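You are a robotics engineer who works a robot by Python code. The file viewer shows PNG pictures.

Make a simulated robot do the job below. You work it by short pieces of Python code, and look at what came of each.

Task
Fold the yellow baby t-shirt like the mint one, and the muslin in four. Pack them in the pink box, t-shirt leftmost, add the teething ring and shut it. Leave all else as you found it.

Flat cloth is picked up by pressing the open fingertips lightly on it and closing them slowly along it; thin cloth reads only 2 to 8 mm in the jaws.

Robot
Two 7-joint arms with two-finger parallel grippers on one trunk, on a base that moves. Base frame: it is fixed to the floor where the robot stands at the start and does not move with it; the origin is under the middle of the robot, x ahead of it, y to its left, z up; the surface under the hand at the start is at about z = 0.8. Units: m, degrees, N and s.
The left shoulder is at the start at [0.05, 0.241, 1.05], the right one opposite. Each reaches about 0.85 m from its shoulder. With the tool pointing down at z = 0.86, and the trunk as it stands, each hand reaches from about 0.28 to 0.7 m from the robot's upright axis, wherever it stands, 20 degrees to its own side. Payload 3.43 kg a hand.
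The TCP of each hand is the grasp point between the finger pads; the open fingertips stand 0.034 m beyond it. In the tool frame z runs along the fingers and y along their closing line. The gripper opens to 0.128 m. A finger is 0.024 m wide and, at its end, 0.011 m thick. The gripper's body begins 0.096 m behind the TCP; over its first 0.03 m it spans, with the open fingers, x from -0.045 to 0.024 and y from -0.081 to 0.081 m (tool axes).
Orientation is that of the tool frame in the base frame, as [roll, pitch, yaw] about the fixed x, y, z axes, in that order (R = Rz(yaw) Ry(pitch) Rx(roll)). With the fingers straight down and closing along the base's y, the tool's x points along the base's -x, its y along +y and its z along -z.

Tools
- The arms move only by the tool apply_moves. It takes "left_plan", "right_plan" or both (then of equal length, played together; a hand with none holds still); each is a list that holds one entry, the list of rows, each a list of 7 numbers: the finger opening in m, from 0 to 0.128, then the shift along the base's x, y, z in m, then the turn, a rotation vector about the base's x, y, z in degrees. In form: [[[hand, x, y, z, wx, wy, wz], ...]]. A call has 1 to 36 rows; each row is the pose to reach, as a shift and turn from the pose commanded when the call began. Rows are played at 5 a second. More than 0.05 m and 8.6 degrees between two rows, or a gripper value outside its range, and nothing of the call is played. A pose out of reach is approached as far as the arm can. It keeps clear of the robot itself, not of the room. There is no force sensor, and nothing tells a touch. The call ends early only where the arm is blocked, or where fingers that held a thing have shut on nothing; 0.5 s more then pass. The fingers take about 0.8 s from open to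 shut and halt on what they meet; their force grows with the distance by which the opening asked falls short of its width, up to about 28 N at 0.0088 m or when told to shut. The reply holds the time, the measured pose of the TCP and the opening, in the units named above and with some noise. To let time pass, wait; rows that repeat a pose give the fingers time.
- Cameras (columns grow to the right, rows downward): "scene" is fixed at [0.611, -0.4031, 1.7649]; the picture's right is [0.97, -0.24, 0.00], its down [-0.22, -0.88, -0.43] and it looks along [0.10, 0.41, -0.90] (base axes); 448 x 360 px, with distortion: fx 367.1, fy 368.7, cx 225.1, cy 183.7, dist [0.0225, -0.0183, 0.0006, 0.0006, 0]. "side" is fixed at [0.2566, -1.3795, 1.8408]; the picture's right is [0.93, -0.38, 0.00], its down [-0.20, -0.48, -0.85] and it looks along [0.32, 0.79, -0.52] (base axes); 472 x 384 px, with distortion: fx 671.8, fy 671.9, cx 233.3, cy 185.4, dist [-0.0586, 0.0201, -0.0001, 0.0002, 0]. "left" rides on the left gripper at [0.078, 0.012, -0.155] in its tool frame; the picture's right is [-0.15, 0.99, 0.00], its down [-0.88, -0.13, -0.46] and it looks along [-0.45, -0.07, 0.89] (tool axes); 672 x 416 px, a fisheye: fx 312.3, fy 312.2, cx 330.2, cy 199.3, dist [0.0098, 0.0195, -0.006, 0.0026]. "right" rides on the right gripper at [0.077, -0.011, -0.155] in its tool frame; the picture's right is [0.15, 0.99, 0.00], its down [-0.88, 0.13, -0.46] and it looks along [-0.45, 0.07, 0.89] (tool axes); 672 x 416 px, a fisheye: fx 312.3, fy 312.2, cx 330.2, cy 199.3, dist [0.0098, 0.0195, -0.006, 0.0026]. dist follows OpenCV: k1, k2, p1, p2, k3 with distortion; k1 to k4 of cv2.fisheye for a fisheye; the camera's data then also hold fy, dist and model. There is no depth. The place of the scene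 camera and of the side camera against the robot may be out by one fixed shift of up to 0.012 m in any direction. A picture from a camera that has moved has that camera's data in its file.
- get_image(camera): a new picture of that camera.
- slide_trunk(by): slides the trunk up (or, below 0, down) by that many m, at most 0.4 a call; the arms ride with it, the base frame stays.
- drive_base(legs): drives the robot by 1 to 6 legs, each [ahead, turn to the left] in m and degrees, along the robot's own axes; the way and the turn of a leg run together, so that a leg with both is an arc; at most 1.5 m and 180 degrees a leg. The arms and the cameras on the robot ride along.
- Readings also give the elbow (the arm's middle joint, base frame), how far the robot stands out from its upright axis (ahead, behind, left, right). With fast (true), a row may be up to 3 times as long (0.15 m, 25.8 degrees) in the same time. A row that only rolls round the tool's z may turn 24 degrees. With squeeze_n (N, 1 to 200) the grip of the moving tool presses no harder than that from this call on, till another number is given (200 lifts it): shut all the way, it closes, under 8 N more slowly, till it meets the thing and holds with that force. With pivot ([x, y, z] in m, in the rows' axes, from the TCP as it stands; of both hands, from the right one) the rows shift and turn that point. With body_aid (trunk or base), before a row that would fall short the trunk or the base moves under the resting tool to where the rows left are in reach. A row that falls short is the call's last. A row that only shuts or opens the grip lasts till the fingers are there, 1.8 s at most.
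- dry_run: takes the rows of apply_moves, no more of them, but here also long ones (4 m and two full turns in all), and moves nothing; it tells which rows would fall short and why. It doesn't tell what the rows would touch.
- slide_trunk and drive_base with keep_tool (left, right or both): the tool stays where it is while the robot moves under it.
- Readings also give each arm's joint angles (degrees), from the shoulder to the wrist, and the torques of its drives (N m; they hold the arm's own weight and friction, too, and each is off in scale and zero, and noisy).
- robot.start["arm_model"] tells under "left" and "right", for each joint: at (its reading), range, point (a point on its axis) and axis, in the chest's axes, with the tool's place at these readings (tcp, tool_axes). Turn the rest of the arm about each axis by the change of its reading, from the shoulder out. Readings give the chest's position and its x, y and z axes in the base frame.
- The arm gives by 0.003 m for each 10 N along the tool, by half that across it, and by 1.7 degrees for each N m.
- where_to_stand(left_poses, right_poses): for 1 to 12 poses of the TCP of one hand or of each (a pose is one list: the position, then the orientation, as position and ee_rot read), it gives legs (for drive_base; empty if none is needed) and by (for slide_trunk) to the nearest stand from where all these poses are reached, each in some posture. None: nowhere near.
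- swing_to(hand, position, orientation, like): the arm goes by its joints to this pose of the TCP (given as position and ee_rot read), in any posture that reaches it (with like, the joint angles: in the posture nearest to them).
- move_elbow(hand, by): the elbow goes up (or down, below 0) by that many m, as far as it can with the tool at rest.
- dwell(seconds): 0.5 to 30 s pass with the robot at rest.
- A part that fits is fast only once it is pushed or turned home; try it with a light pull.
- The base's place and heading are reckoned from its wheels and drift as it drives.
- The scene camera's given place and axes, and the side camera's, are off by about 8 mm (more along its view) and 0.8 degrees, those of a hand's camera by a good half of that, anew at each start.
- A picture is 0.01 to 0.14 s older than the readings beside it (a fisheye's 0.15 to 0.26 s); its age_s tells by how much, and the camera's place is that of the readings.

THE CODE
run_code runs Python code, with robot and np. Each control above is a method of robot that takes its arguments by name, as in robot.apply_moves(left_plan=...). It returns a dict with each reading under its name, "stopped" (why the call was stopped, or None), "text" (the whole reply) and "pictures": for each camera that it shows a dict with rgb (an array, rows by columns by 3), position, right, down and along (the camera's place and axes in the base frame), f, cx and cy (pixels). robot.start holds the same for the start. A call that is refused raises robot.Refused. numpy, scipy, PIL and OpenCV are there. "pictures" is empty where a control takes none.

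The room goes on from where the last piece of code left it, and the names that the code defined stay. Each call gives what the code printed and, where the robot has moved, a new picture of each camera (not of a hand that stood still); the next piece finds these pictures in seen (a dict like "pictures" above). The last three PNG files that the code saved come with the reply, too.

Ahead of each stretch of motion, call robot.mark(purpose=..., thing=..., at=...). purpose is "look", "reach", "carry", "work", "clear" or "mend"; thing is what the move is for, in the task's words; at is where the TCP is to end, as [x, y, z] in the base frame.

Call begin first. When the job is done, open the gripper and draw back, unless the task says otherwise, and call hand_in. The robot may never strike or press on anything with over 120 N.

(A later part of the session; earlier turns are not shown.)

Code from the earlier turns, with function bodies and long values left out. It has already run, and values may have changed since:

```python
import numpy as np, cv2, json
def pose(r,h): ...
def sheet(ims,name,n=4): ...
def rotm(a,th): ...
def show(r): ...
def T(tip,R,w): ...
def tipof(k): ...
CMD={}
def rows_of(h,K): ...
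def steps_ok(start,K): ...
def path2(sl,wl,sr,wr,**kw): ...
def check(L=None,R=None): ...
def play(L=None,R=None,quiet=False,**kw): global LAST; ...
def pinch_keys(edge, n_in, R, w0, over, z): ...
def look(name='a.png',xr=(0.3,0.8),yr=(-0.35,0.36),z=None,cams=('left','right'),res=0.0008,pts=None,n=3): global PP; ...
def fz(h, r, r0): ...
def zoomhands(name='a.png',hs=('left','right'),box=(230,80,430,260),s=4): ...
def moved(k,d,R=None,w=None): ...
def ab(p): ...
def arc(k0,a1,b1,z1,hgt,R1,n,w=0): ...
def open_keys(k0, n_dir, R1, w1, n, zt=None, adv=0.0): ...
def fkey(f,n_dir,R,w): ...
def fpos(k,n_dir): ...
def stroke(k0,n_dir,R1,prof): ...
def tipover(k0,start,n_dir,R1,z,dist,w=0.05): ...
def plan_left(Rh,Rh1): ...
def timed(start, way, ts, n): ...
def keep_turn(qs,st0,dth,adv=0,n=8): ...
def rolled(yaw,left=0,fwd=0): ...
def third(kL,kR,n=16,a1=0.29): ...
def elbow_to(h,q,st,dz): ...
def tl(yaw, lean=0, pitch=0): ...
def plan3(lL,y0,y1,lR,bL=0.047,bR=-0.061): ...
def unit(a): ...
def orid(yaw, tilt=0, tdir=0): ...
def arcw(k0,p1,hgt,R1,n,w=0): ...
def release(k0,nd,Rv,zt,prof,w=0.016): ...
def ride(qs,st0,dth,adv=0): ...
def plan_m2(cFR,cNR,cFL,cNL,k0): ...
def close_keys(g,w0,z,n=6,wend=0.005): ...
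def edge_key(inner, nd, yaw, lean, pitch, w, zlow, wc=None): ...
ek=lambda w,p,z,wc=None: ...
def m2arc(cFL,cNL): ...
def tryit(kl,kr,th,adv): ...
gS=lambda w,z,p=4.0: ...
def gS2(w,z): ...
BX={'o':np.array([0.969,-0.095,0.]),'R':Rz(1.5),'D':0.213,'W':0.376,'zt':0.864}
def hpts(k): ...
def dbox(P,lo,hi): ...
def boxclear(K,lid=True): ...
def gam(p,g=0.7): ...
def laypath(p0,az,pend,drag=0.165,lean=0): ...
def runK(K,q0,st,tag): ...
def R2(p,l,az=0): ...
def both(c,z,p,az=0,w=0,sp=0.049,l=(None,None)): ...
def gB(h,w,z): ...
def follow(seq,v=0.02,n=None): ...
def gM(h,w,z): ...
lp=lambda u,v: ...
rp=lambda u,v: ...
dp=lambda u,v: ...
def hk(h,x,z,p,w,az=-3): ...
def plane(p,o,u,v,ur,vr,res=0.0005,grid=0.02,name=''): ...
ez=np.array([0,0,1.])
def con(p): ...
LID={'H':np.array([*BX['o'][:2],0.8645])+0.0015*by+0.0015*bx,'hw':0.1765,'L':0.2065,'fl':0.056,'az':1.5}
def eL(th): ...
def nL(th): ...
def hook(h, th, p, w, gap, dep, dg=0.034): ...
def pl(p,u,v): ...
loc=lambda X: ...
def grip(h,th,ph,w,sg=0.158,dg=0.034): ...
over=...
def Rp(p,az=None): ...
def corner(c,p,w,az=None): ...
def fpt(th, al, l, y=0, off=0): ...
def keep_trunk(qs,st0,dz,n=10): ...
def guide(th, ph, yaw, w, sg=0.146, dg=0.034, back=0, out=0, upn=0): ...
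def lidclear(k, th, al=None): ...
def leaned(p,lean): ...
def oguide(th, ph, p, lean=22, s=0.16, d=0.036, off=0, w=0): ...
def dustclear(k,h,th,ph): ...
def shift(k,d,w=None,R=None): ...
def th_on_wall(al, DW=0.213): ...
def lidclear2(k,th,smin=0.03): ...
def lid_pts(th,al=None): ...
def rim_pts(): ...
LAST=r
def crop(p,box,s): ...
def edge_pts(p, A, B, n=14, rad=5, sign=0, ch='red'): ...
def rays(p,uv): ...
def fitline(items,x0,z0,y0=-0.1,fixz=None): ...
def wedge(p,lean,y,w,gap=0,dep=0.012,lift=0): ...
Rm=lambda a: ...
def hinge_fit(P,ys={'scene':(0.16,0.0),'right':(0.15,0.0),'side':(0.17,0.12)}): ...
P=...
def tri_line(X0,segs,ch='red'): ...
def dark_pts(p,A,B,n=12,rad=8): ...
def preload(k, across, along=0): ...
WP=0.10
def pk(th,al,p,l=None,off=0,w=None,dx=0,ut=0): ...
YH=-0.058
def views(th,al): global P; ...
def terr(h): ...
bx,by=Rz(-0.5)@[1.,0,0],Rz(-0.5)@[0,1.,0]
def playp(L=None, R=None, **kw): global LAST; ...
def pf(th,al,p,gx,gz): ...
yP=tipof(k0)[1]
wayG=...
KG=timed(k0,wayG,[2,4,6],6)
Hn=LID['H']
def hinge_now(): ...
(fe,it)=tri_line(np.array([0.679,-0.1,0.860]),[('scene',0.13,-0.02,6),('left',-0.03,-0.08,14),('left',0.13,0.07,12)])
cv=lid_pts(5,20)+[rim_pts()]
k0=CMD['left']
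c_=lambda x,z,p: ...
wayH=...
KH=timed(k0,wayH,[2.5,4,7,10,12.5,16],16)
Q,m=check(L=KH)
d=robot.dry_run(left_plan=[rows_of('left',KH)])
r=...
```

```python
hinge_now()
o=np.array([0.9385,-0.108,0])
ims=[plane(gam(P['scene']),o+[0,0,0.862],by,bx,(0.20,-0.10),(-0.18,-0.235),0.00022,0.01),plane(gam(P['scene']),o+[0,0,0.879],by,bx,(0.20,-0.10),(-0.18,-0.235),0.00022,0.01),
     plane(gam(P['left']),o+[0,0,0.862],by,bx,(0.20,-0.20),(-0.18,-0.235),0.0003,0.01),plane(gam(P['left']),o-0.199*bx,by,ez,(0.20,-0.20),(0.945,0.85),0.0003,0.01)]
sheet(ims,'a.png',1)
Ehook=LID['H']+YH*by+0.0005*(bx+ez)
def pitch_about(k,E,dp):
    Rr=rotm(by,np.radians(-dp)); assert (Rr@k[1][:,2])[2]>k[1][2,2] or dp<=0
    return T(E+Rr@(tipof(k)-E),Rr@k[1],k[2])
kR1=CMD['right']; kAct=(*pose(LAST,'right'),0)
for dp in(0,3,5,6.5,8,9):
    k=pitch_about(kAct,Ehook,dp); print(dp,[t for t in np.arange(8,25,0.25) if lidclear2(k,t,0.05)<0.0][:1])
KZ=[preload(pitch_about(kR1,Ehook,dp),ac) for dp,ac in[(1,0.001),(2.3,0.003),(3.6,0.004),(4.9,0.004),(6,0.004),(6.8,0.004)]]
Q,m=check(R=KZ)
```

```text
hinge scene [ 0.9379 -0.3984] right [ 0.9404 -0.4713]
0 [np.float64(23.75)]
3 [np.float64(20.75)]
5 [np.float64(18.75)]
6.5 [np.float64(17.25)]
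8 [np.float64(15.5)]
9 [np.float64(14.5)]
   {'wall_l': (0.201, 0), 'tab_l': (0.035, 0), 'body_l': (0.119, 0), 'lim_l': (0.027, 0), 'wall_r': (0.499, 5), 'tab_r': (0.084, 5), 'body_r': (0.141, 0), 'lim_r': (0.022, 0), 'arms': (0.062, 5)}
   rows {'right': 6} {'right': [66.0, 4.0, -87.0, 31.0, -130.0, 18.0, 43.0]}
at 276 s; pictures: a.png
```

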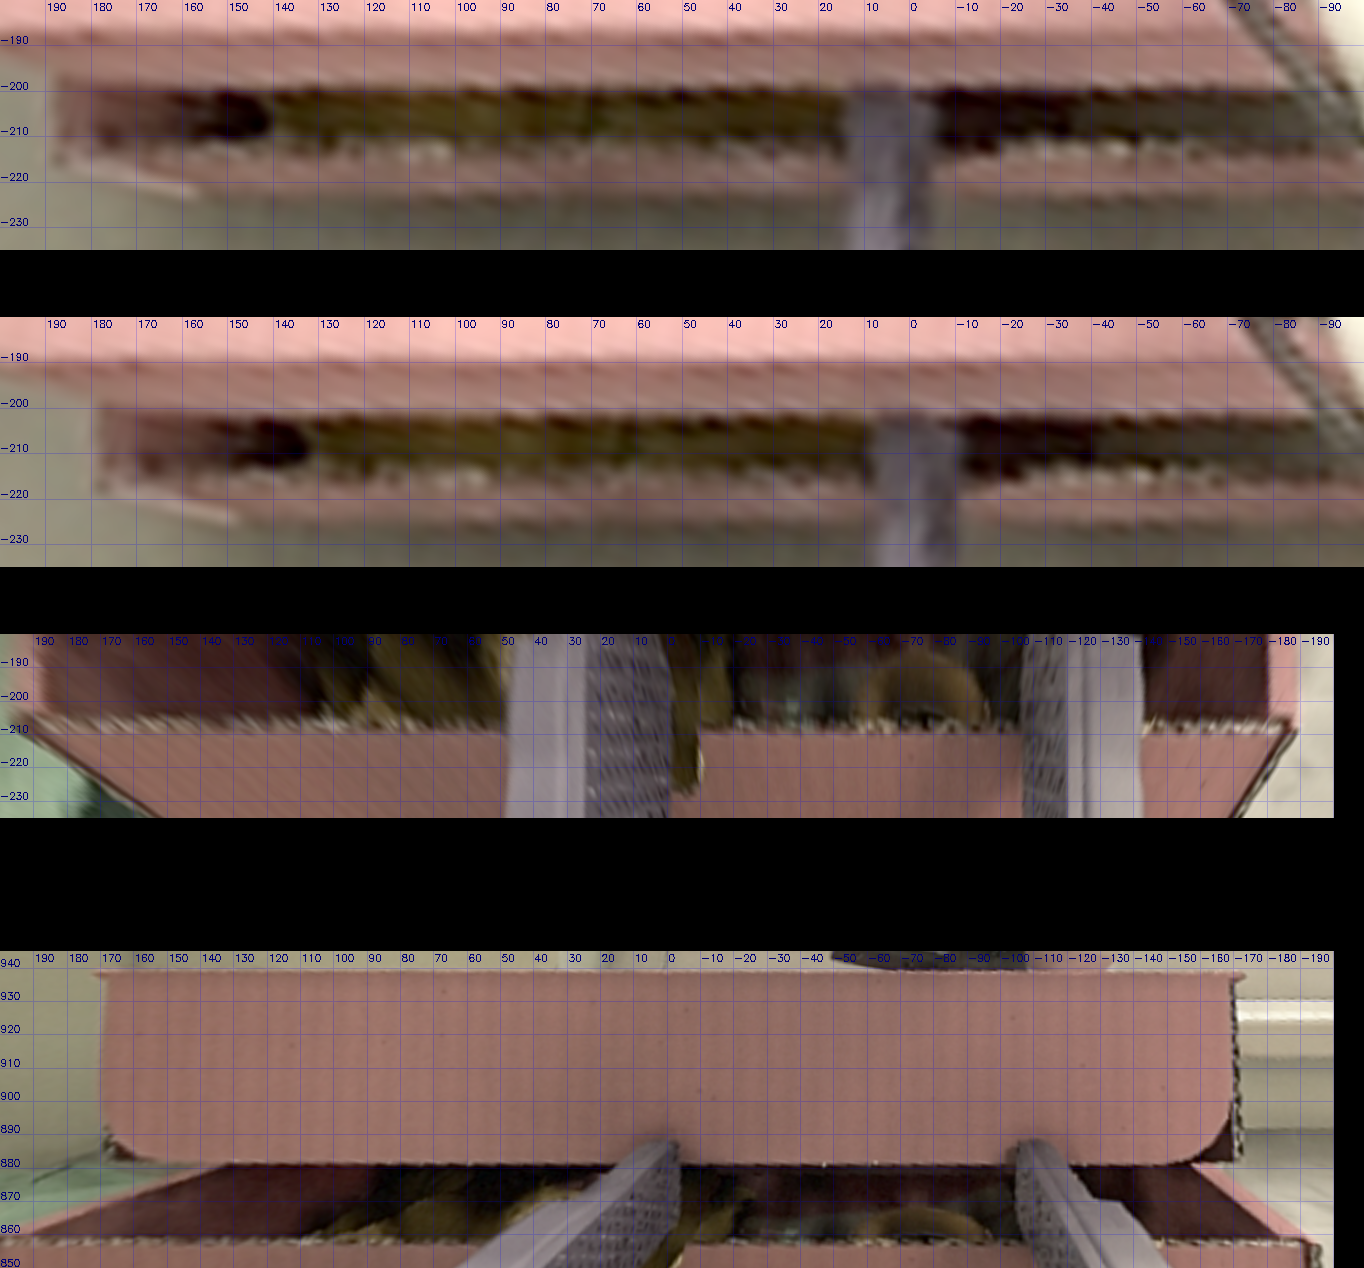

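```python
KZ=[preload(pitch_about(kR1,Ehook,dp),ac) for dp,ac in[(1.5,0.001),(3.2,0.002),(4.7,0.003),(6.1,0.004),(7.4,0.004),(8.6,0.004),(9.6,0.004),(10.4,0.004)]]
KL=timed(CMD['left'],[c_(0.741,0.869,90),c_(0.7385,0.870,90)],[4,8],8); Q,m=check(KL,KZ)
d=robot.dry_run(left_plan=[rows_of('left',KL)],right_plan=[rows_of('right',KZ)]); print(d['text'][:200])
if 'every row is in reach' in d['text'] and m['arms'][0]>0.03:
    robot.mark(purpose='work',thing='pink box lid',at=KZ[-1][0].round(3).tolist())
    r=playp(KL,KZ); print(r['right_ee_rot']); views(14.4,90)
```

```text
{'wall_l': (0.199, 7), 'tab_l': (0.036, 0), 'body_l': (0.119, 0), 'lim_l': (0.027, 0), 'wall_r': (0.498, 7), 'tab_r': (0.078, 7), 'body_r': (0.142, 0), 'lim_r': (0.018, 7), 'arms': (0.053, 7)}
   rows {'left': 8, 'right': 8} {'left': [52.0, 4.0, -110.0, 76.0, -38.0, -86.0, -63.0], 'right': [64.0, 5.0, -84.0, 34.0, -146.0, 16.0, 54.0]}
every row is in reach
t 278.1 stopped None tip err [-3.  -0.3 -4. ] [ 1.7  2.  16.6] F [-8.1 -1.2 -7.2] [ 7.  -1.7 20.3] chest [0.1547, -0.1509, 1.2252]
  left lower corner [ 0.7354 -0.1605  0.866 ] [172.1, -89.5, 7.2]
[-164.3, -56.4, 2.6]
at 278 s; pictures: scene, right, left, side, a.png, b.png
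```

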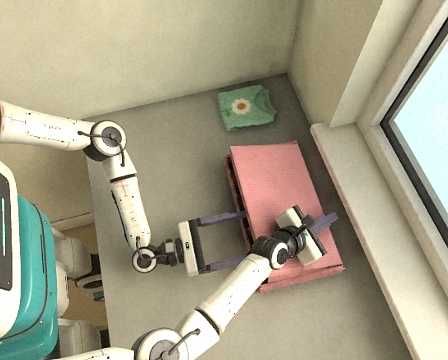

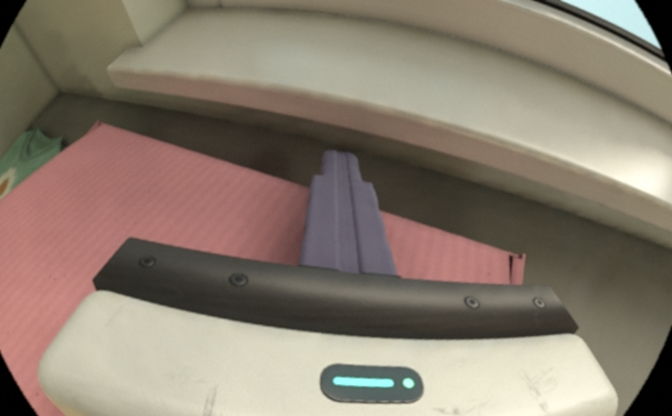

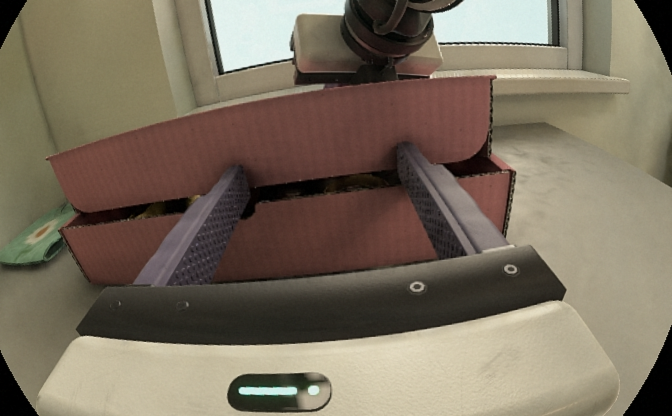

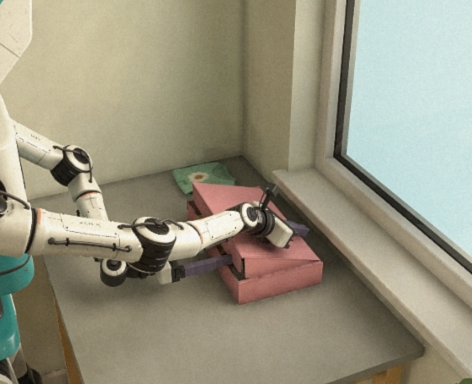

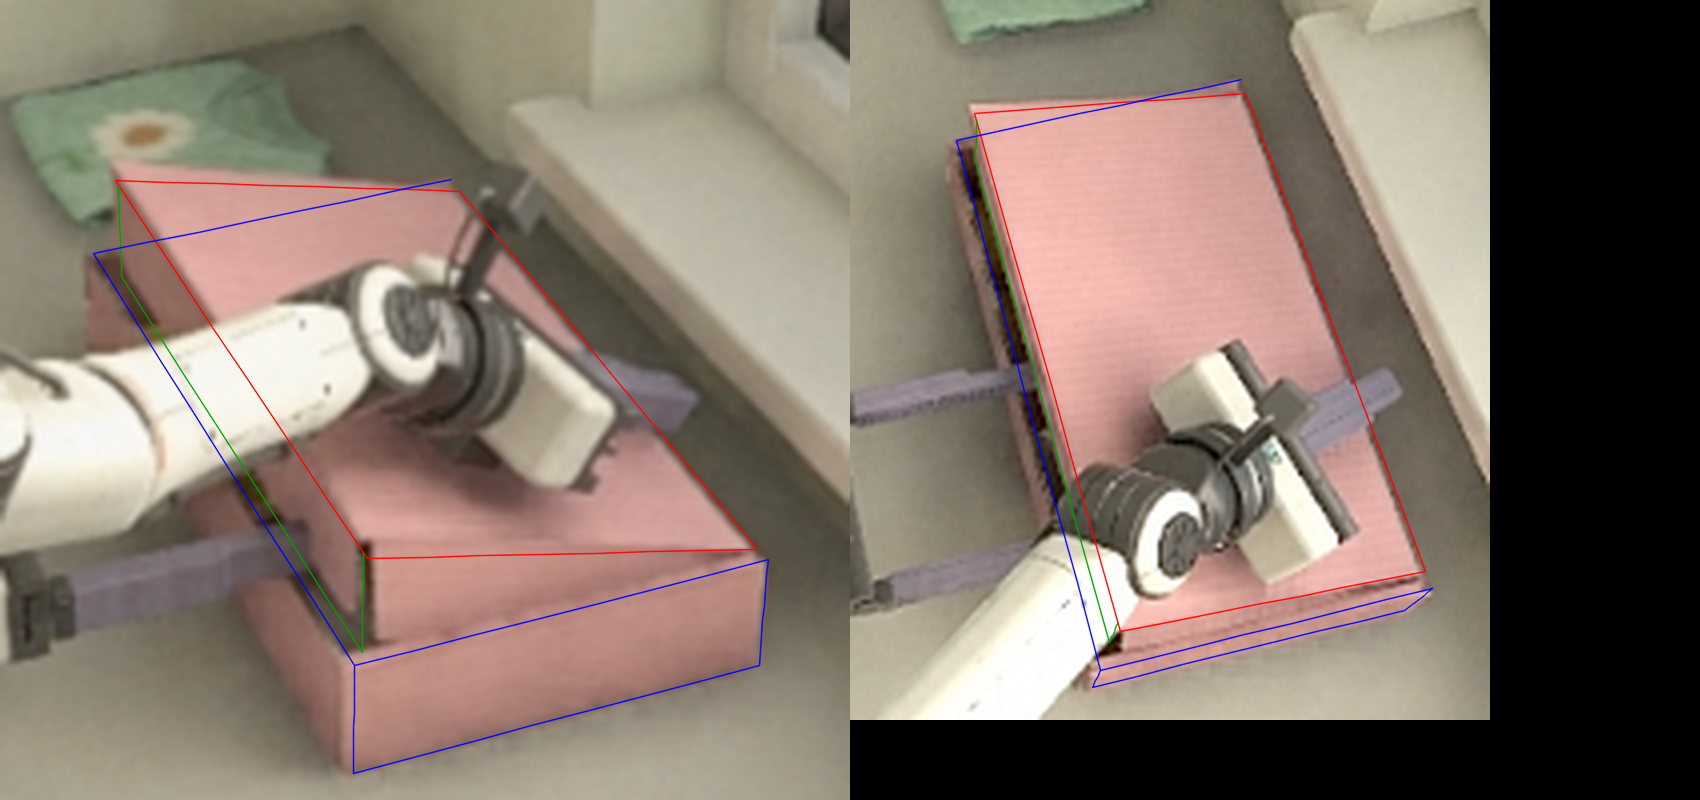

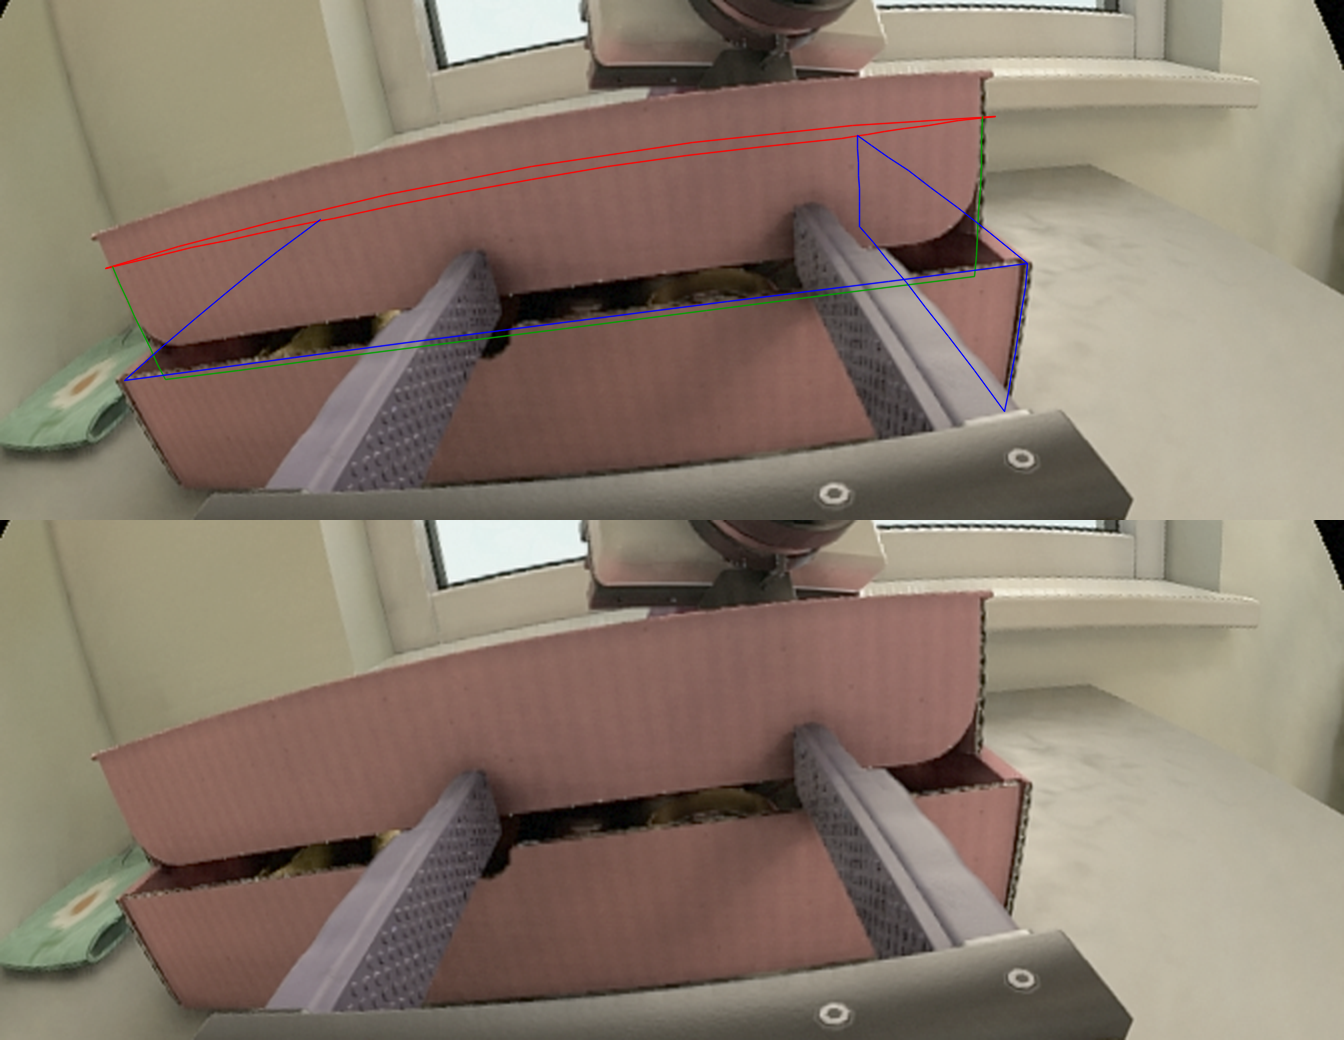

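```python
kR2=CMD['right']; Eh2=Ehook-0.002*bx
kA=pose(LAST,'right'); print('actual p',np.degrees(np.arctan2(kA[1][2,0],kA[1][0,0])).round(1),'cmd p',np.degrees(np.arctan2(kR2[1][2,0],kR2[1][0,0])).round(1),LAST['right_joint angles'])
KZ=[preload(pitch_about(kR2,Eh2,dp),ac) for dp,ac in[(1.2,0.001),(2.4,0.002),(3.5,0.002),(4.4,0.002),(5.0,0.002)]]
KL=timed(CMD['left'],[c_(0.7372,0.870,90)],[5],5); Q,m=check(KL,KZ)
d=robot.dry_run(left_plan=[rows_of('left',KL)],right_plan=[rows_of('right',KZ)]); print(d['text'][:200])
if 'every row is in reach' in d['text'] and m['arms'][0]>0.03:
    robot.mark(purpose='work',thing='pink box lid',at=KZ[-1][0].round(3).tolist())
    r=playp(KL,KZ); print(r['right_ee_rot'],r['right_joint angles']); views(14,90)
```

```text
actual p 56.4 cmd p 57.1 [66.3, 5.8, -85.2, 36.8, -142.5, 19.1, 52.1]
   {'wall_l': (0.199, 4), 'tab_l': (0.038, 1), 'body_l': (0.12, 0), 'lim_l': (0.027, 0), 'wall_r': (0.498, 4), 'tab_r': (0.067, 4), 'body_r': (0.141, 4), 'lim_r': (-0.004, 4), 'arms': (0.042, 4)}
   rows {'left': 5, 'right': 5} {'left': [52.0, 4.0, -110.0, 77.0, -38.0, -86.0, -63.0], 'right': [59.0, 5.0, -75.0, 35.0, -168.0, 15.0, 64.0]}
every row is in reach
t 279.4 stopped None tip err [-4.4 -0.1 -4.3] [ 1.4  3.1 17.8] F [-9.  -0.6 -8.7] [32.6  3.7  6.8] chest [0.1538, -0.1513, 1.2248]
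  left lower corner [ 0.7326 -0.1602  0.8657] [-177.6, -89.3, -3.0]
[-165.5, -60.3, 4.4] [53.4, 1.5, -47.2, 38.3, -159.2, 21.9, 26.9]
at 279 s; pictures: scene, right, left, side, a.png, b.png
```

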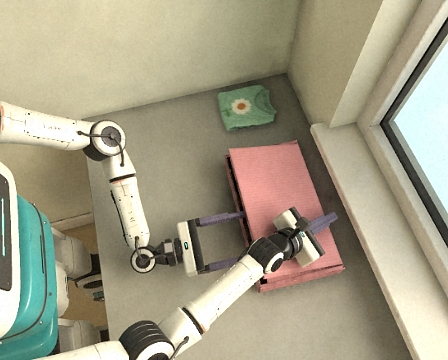

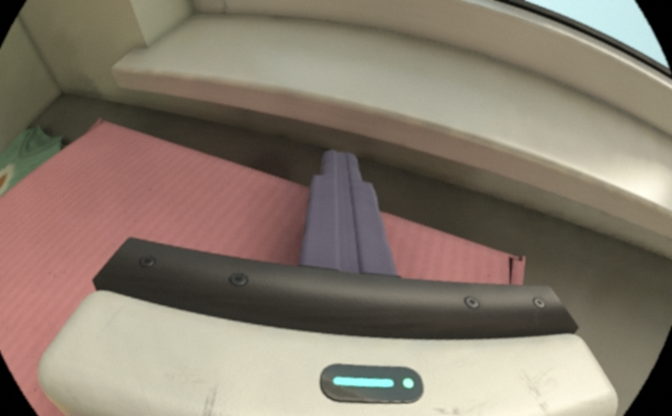

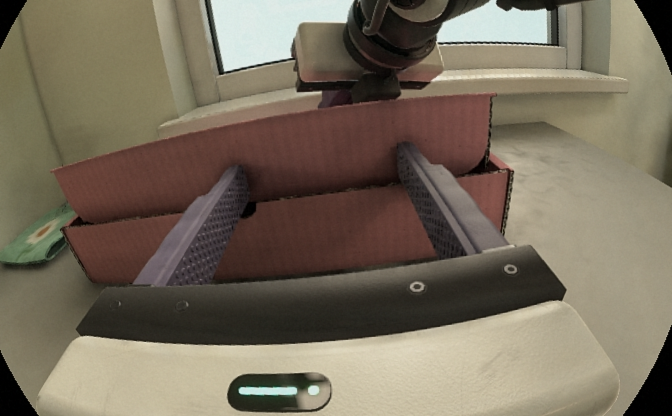

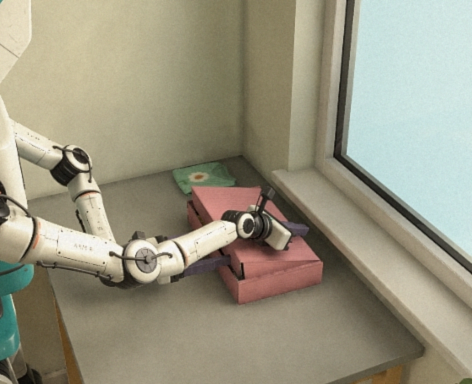

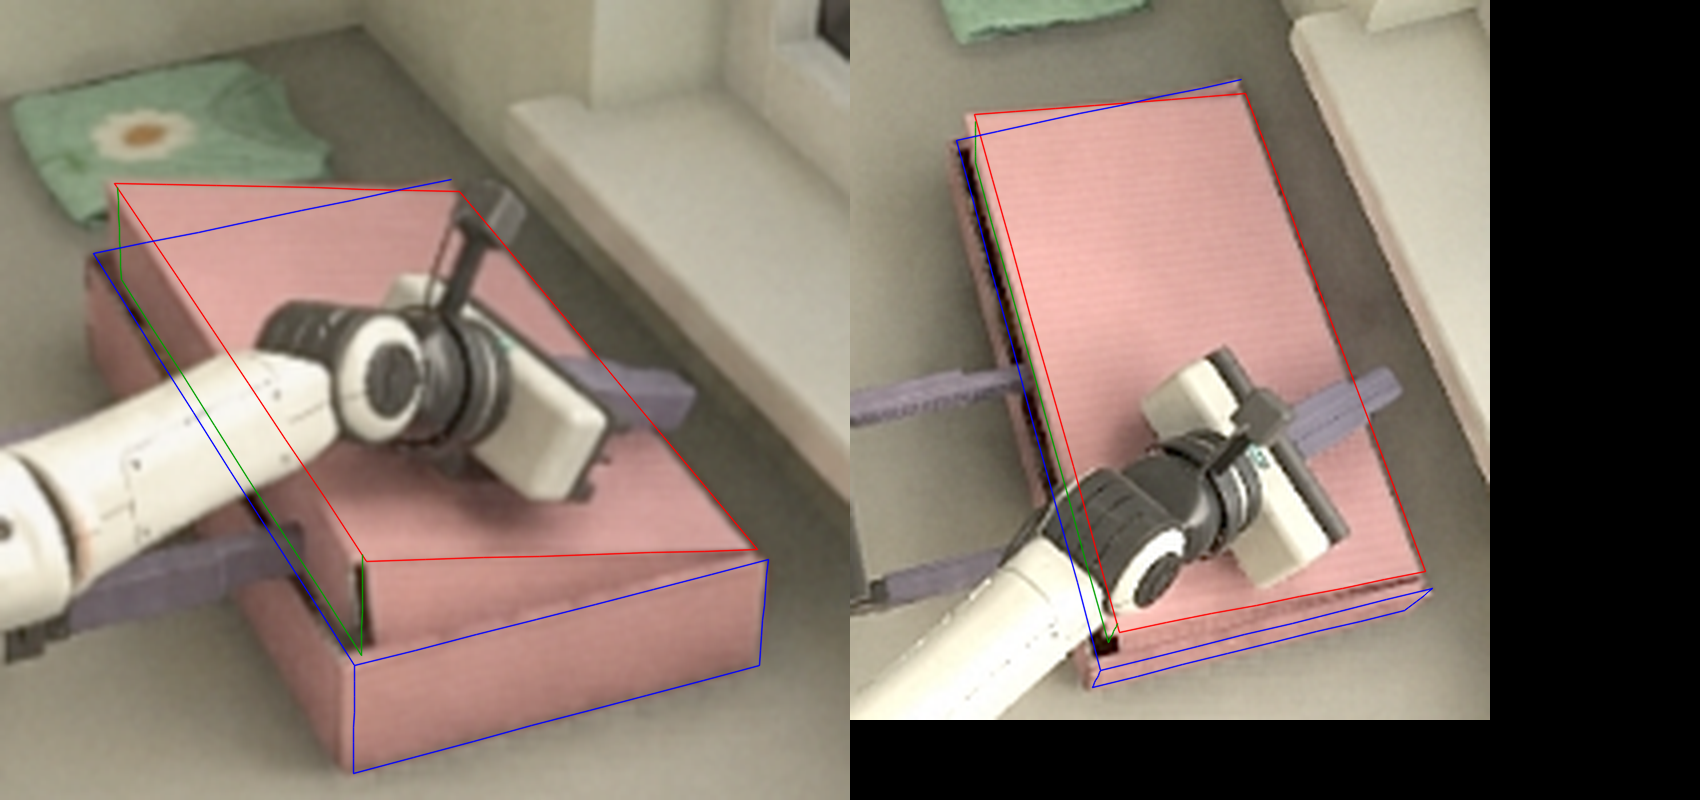

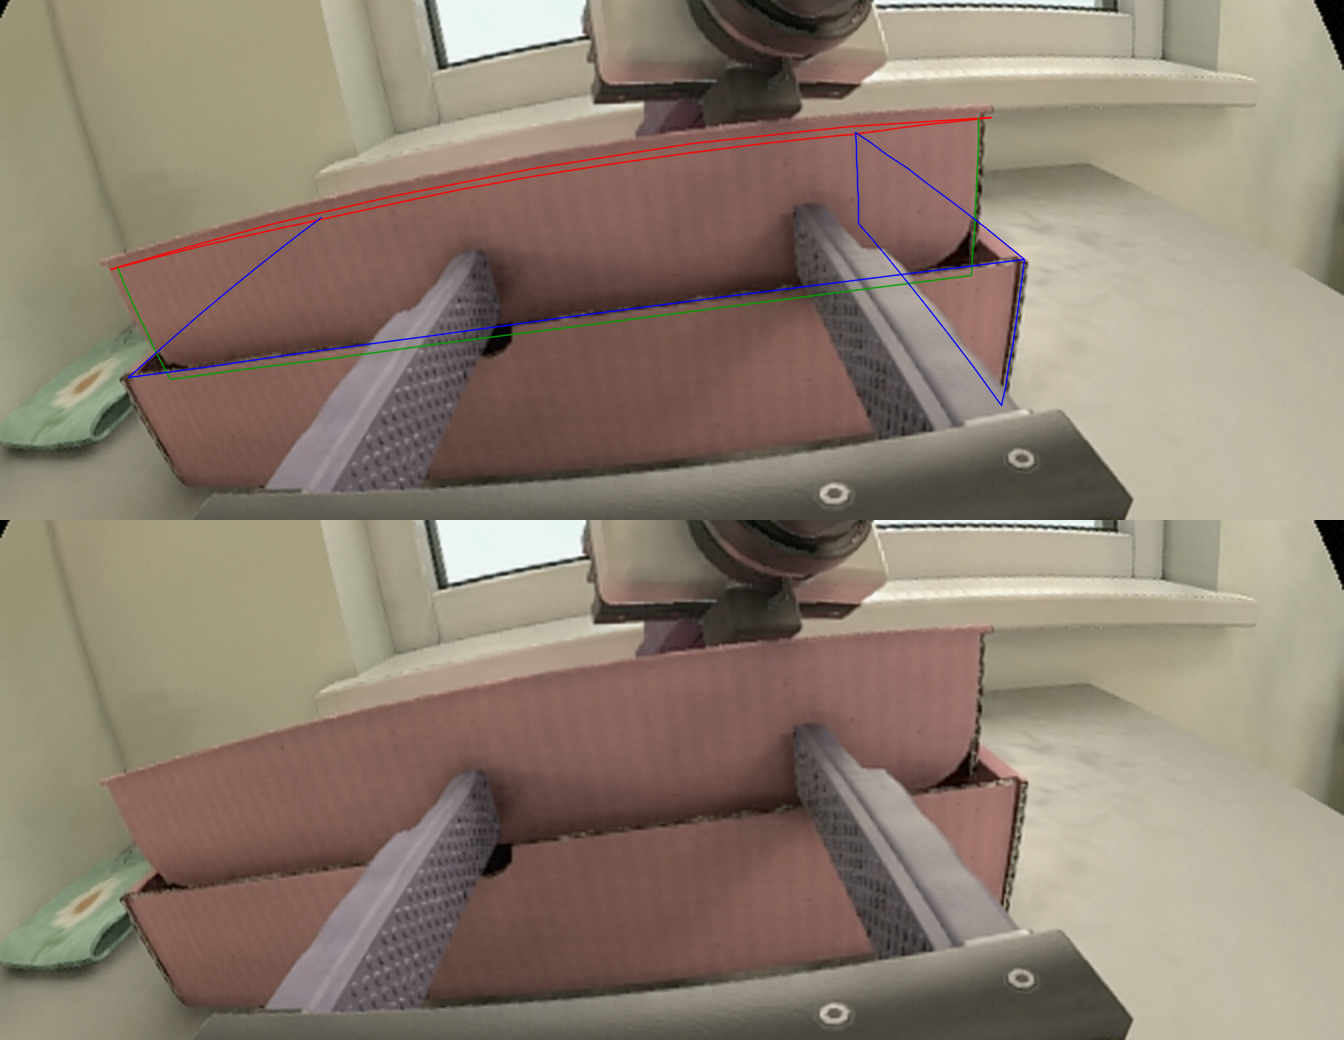

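```python
KL=timed(CMD['left'],[c_(0.730,0.869,90),c_(0.720,0.869,90),corner(np.array([0.685,yP+0.015,0.874]),88,WP)],[1.5,3,5],5); Q,m=check(L=KL)
robot.mark(purpose='clear',thing='pink box front flap',at=KL[-1][0].round(3).tolist())
r=playp(L=KL); show(r); views(12.5,83)
```

```text
{'wall_l': (0.173, 4), 'tab_l': (0.037, 2), 'body_l': (0.095, 4), 'lim_l': (0.021, 4), 'wall_r': (0.496, 0), 'tab_r': (0.09, 0), 'body_r': (0.126, 0), 'lim_r': (0.005, 0), 'arms': (0.061, 0)}
   rows {'left': 5} {'left': [50.0, 9.0, -112.0, 90.0, -39.0, -94.0, -67.0]}
t 281.0 stopped None tip err [-0.4  0.6  0.3] [ 2.1  3.3 18.1] F [ 1.1 -1.3 -1.2] [18.4  1.5  9.6] chest [0.1539, -0.1514, 1.2248]
  left lower corner [ 0.6846 -0.1446  0.8743] [177.6, -88.2, 1.7]
t 281.0 stopped None base [0.1554, -0.1503, 2.2] chest [0.1539, -0.1514, 1.2248] out [0.81, 0.28, 0.34, 0.31]
  left [0.651, -0.1442, 0.8874] [177.6, -88.2, 1.7] w 0.1006 q [49.9, 9.2, -111.6, 89.9, -39.6, -93.7, -67.5] elb [0.428, 0.131, 1.02] tq [10.04, -3.98, 3.66, 1.77, -1.01, -0.58, 0.08]
  right [0.9292, -0.1728, 0.881] [-163.8, -62.3, 2.7] w 0.0 q [51.9, 1.2, -45.5, 38.5, -163.0, 19.3, 28.6] elb [0.467, -0.374, 1.044] tq [0.41, -2.23, -1.94, -4.32, 0.56, 2.82, 0.11]
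at 281 s; pictures: scene, left, side, a.png, b.png
```

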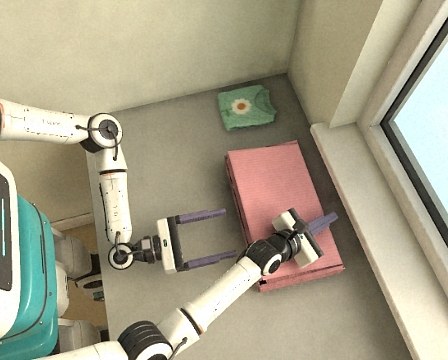

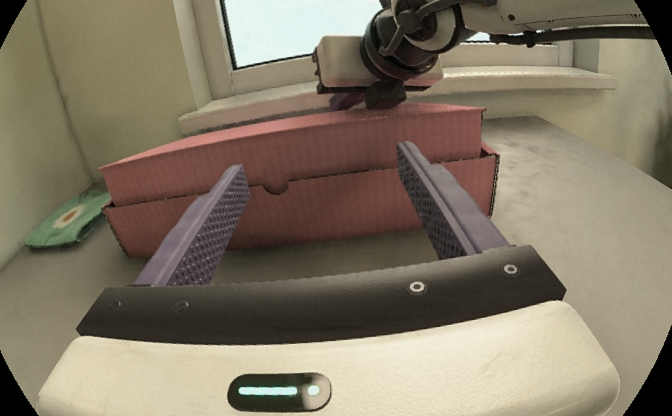

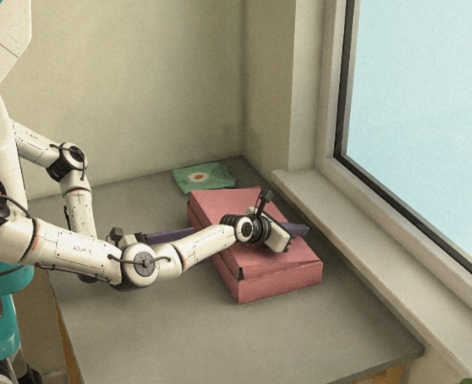

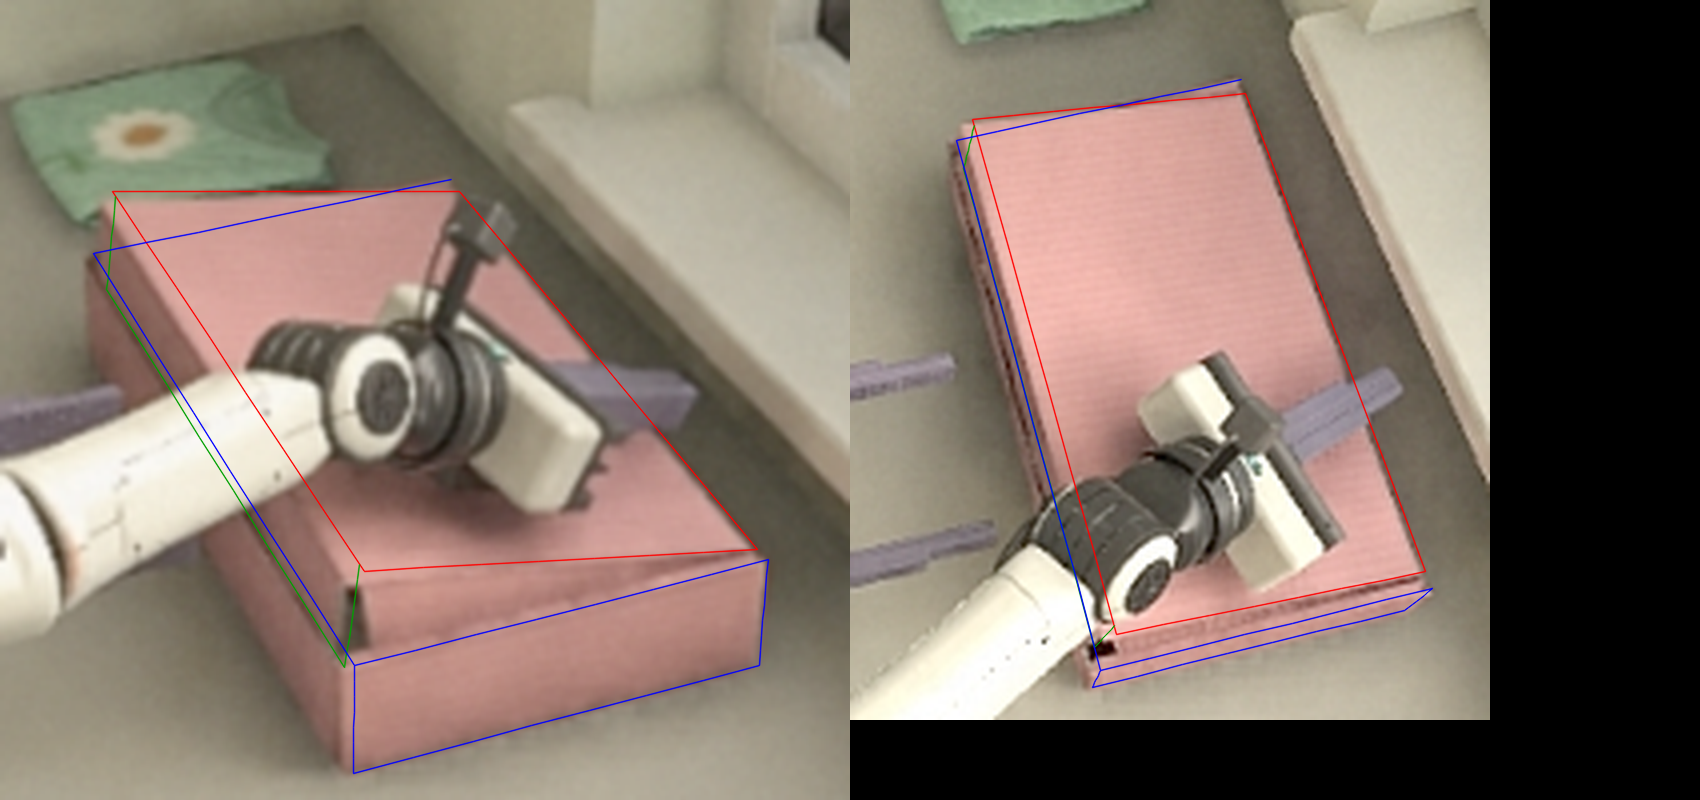

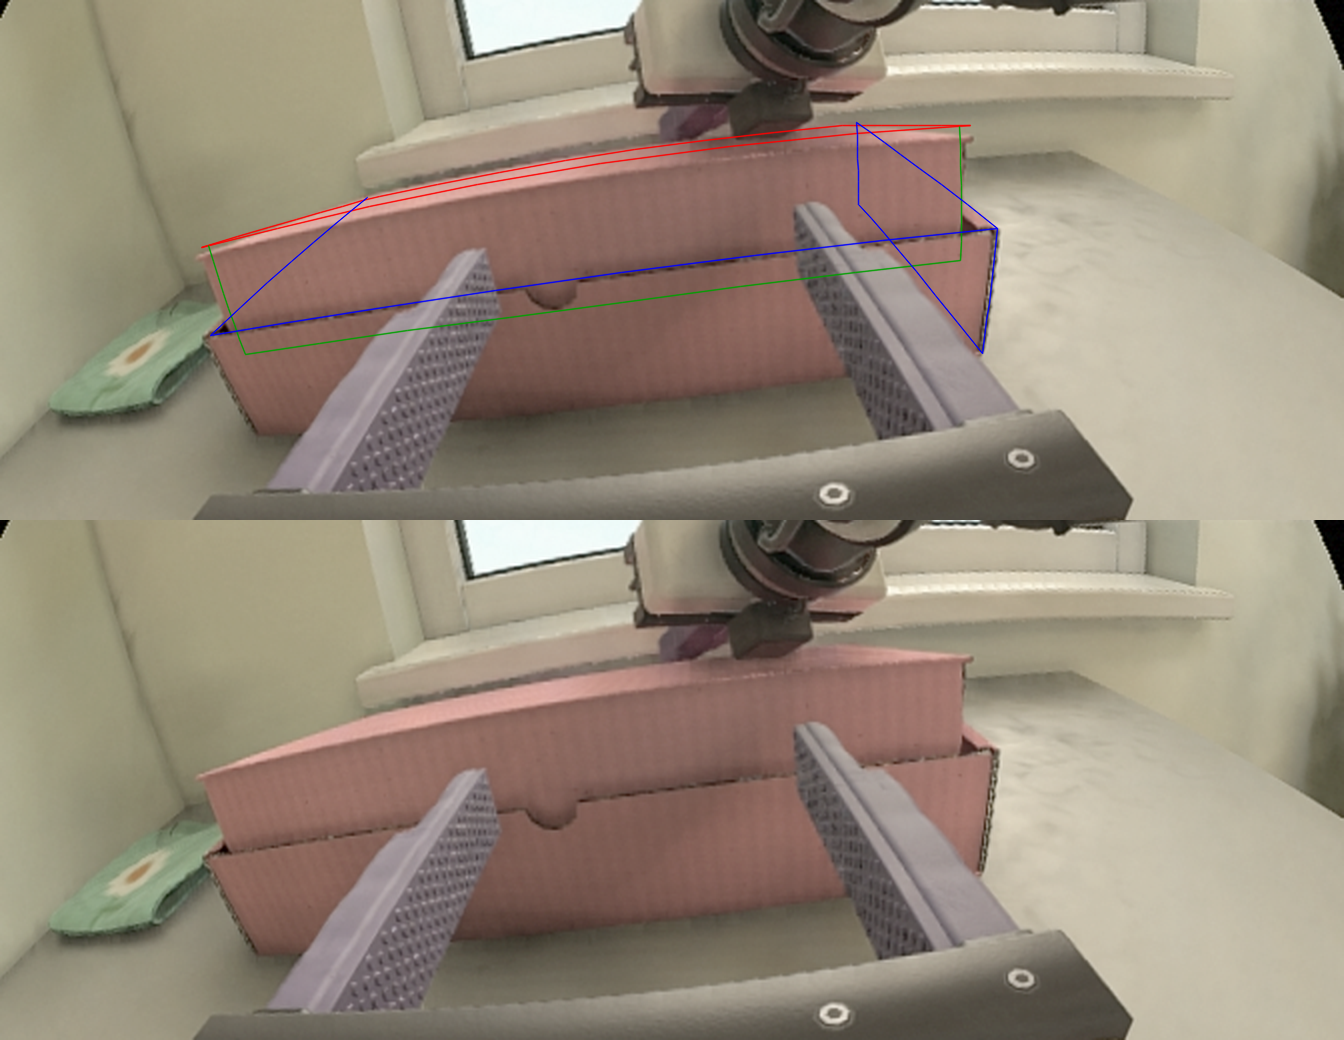

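```python
LID['H']=np.array([0.9365,-0.108,0.8605]); BX['o']=np.array([0.9365,-0.108,0])
cy=lambda x,y,z,p: corner(np.array([x,y,z]),p,WP); y1=-0.085
wayP=[cy(0.705,-0.115,0.908,76),cy(0.738,y1-0.003,0.914,65),cy(0.748,y1,0.900,62),cy(0.7455,y1,0.875,62),cy(0.746,y1,0.853,62)]
n=13; KL=timed(CMD['left'],wayP,[2.5,5,6.5,9.5,13],n)
kR3=preload(pitch_about(CMD['right'],Eh2,-5),-0.009); KR=timed(CMD['right'],[CMD['right'],kR3],[5,10],n)
Q,m=check(KL,KR)
def boxtop(k,th):
    P_=hpts(k)-LID['H']; return dbox(np.c_[P_@eL(th),P_@by,P_@nL(th)],[0,-0.178,-0.05],[0.2095,0.178,0.00125])
print([round(float(boxtop(k,11.3)),3) for k in KL[:8]])
d=robot.dry_run(left_plan=[rows_of('left',KL)],right_plan=[rows_of('right',KR)]); print(d['text'][:200])
if 'every row is in reach' in d['text'] and m['arms'][0]>0.025 and m['wall_l'][0]>0.03:
    robot.mark(purpose='work',thing='pink box lid',at=KL[-1][0].round(3).tolist())
    r=playp(KL,KR); show(r); views(0,90)
```

```text
{'wall_l': (0.097, 4), 'tab_l': (0.077, 0), 'body_l': (0.105, 0), 'lim_l': (0.023, 0), 'wall_r': (0.498, 0), 'tab_r': (0.067, 0), 'body_r': (0.119, 0), 'lim_r': (-0.001, 0), 'arms': (0.049, 5)}
   rows {'left': 13, 'right': 13} {'left': [60.0, 22.0, -98.0, 98.0, -6.0, -74.0, -82.0], 'right': [55.0, -0.0, -47.0, 33.0, -155.0, 21.0, 25.0]}
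[0.037, 0.031, 0.021, 0.011, 0.012, 0.006, -0.004, -0.013]
every row is in reach
t 283.8 stopped None tip err [ 2.6 -0.2  8.1] [1.  3.5 9.4] F [ 3.6 -5.4  6.3] [35.3  9.6 -9.2] chest [0.1543, -0.1512, 1.225]
  left lower corner [ 0.7489 -0.0851  0.861 ] [-179.8, -63.3, -0.8]
t 283.8 stopped None base [0.1554, -0.1503, 2.2] chest [0.1543, -0.1512, 1.225] out [0.81, 0.28, 0.4, 0.3]
  left [0.7239, -0.0849, 0.887] [-179.8, -63.3, -0.8] w 0.1006 q [60.1, 22.0, -98.5, 98.1, -6.7, -74.6, -81.8] elb [0.449, 0.198, 1.076] tq [4.99, 0.09, 1.05, 0.44, 1.93, 0.33, 0.15]
  right [0.9325, -0.1723, 0.8797] [-162.4, -59.2, 0.9] w 0.0 q [54.4, 0.4, -46.6, 35.4, -156.8, 21.2, 25.9] elb [0.475, -0.369, 1.056] tq [8.17, -1.18, 0.54, 0.6, -0.14, 1.3, 0.09]
at 284 s; pictures: scene, right, left, side, a.png, b.png
```

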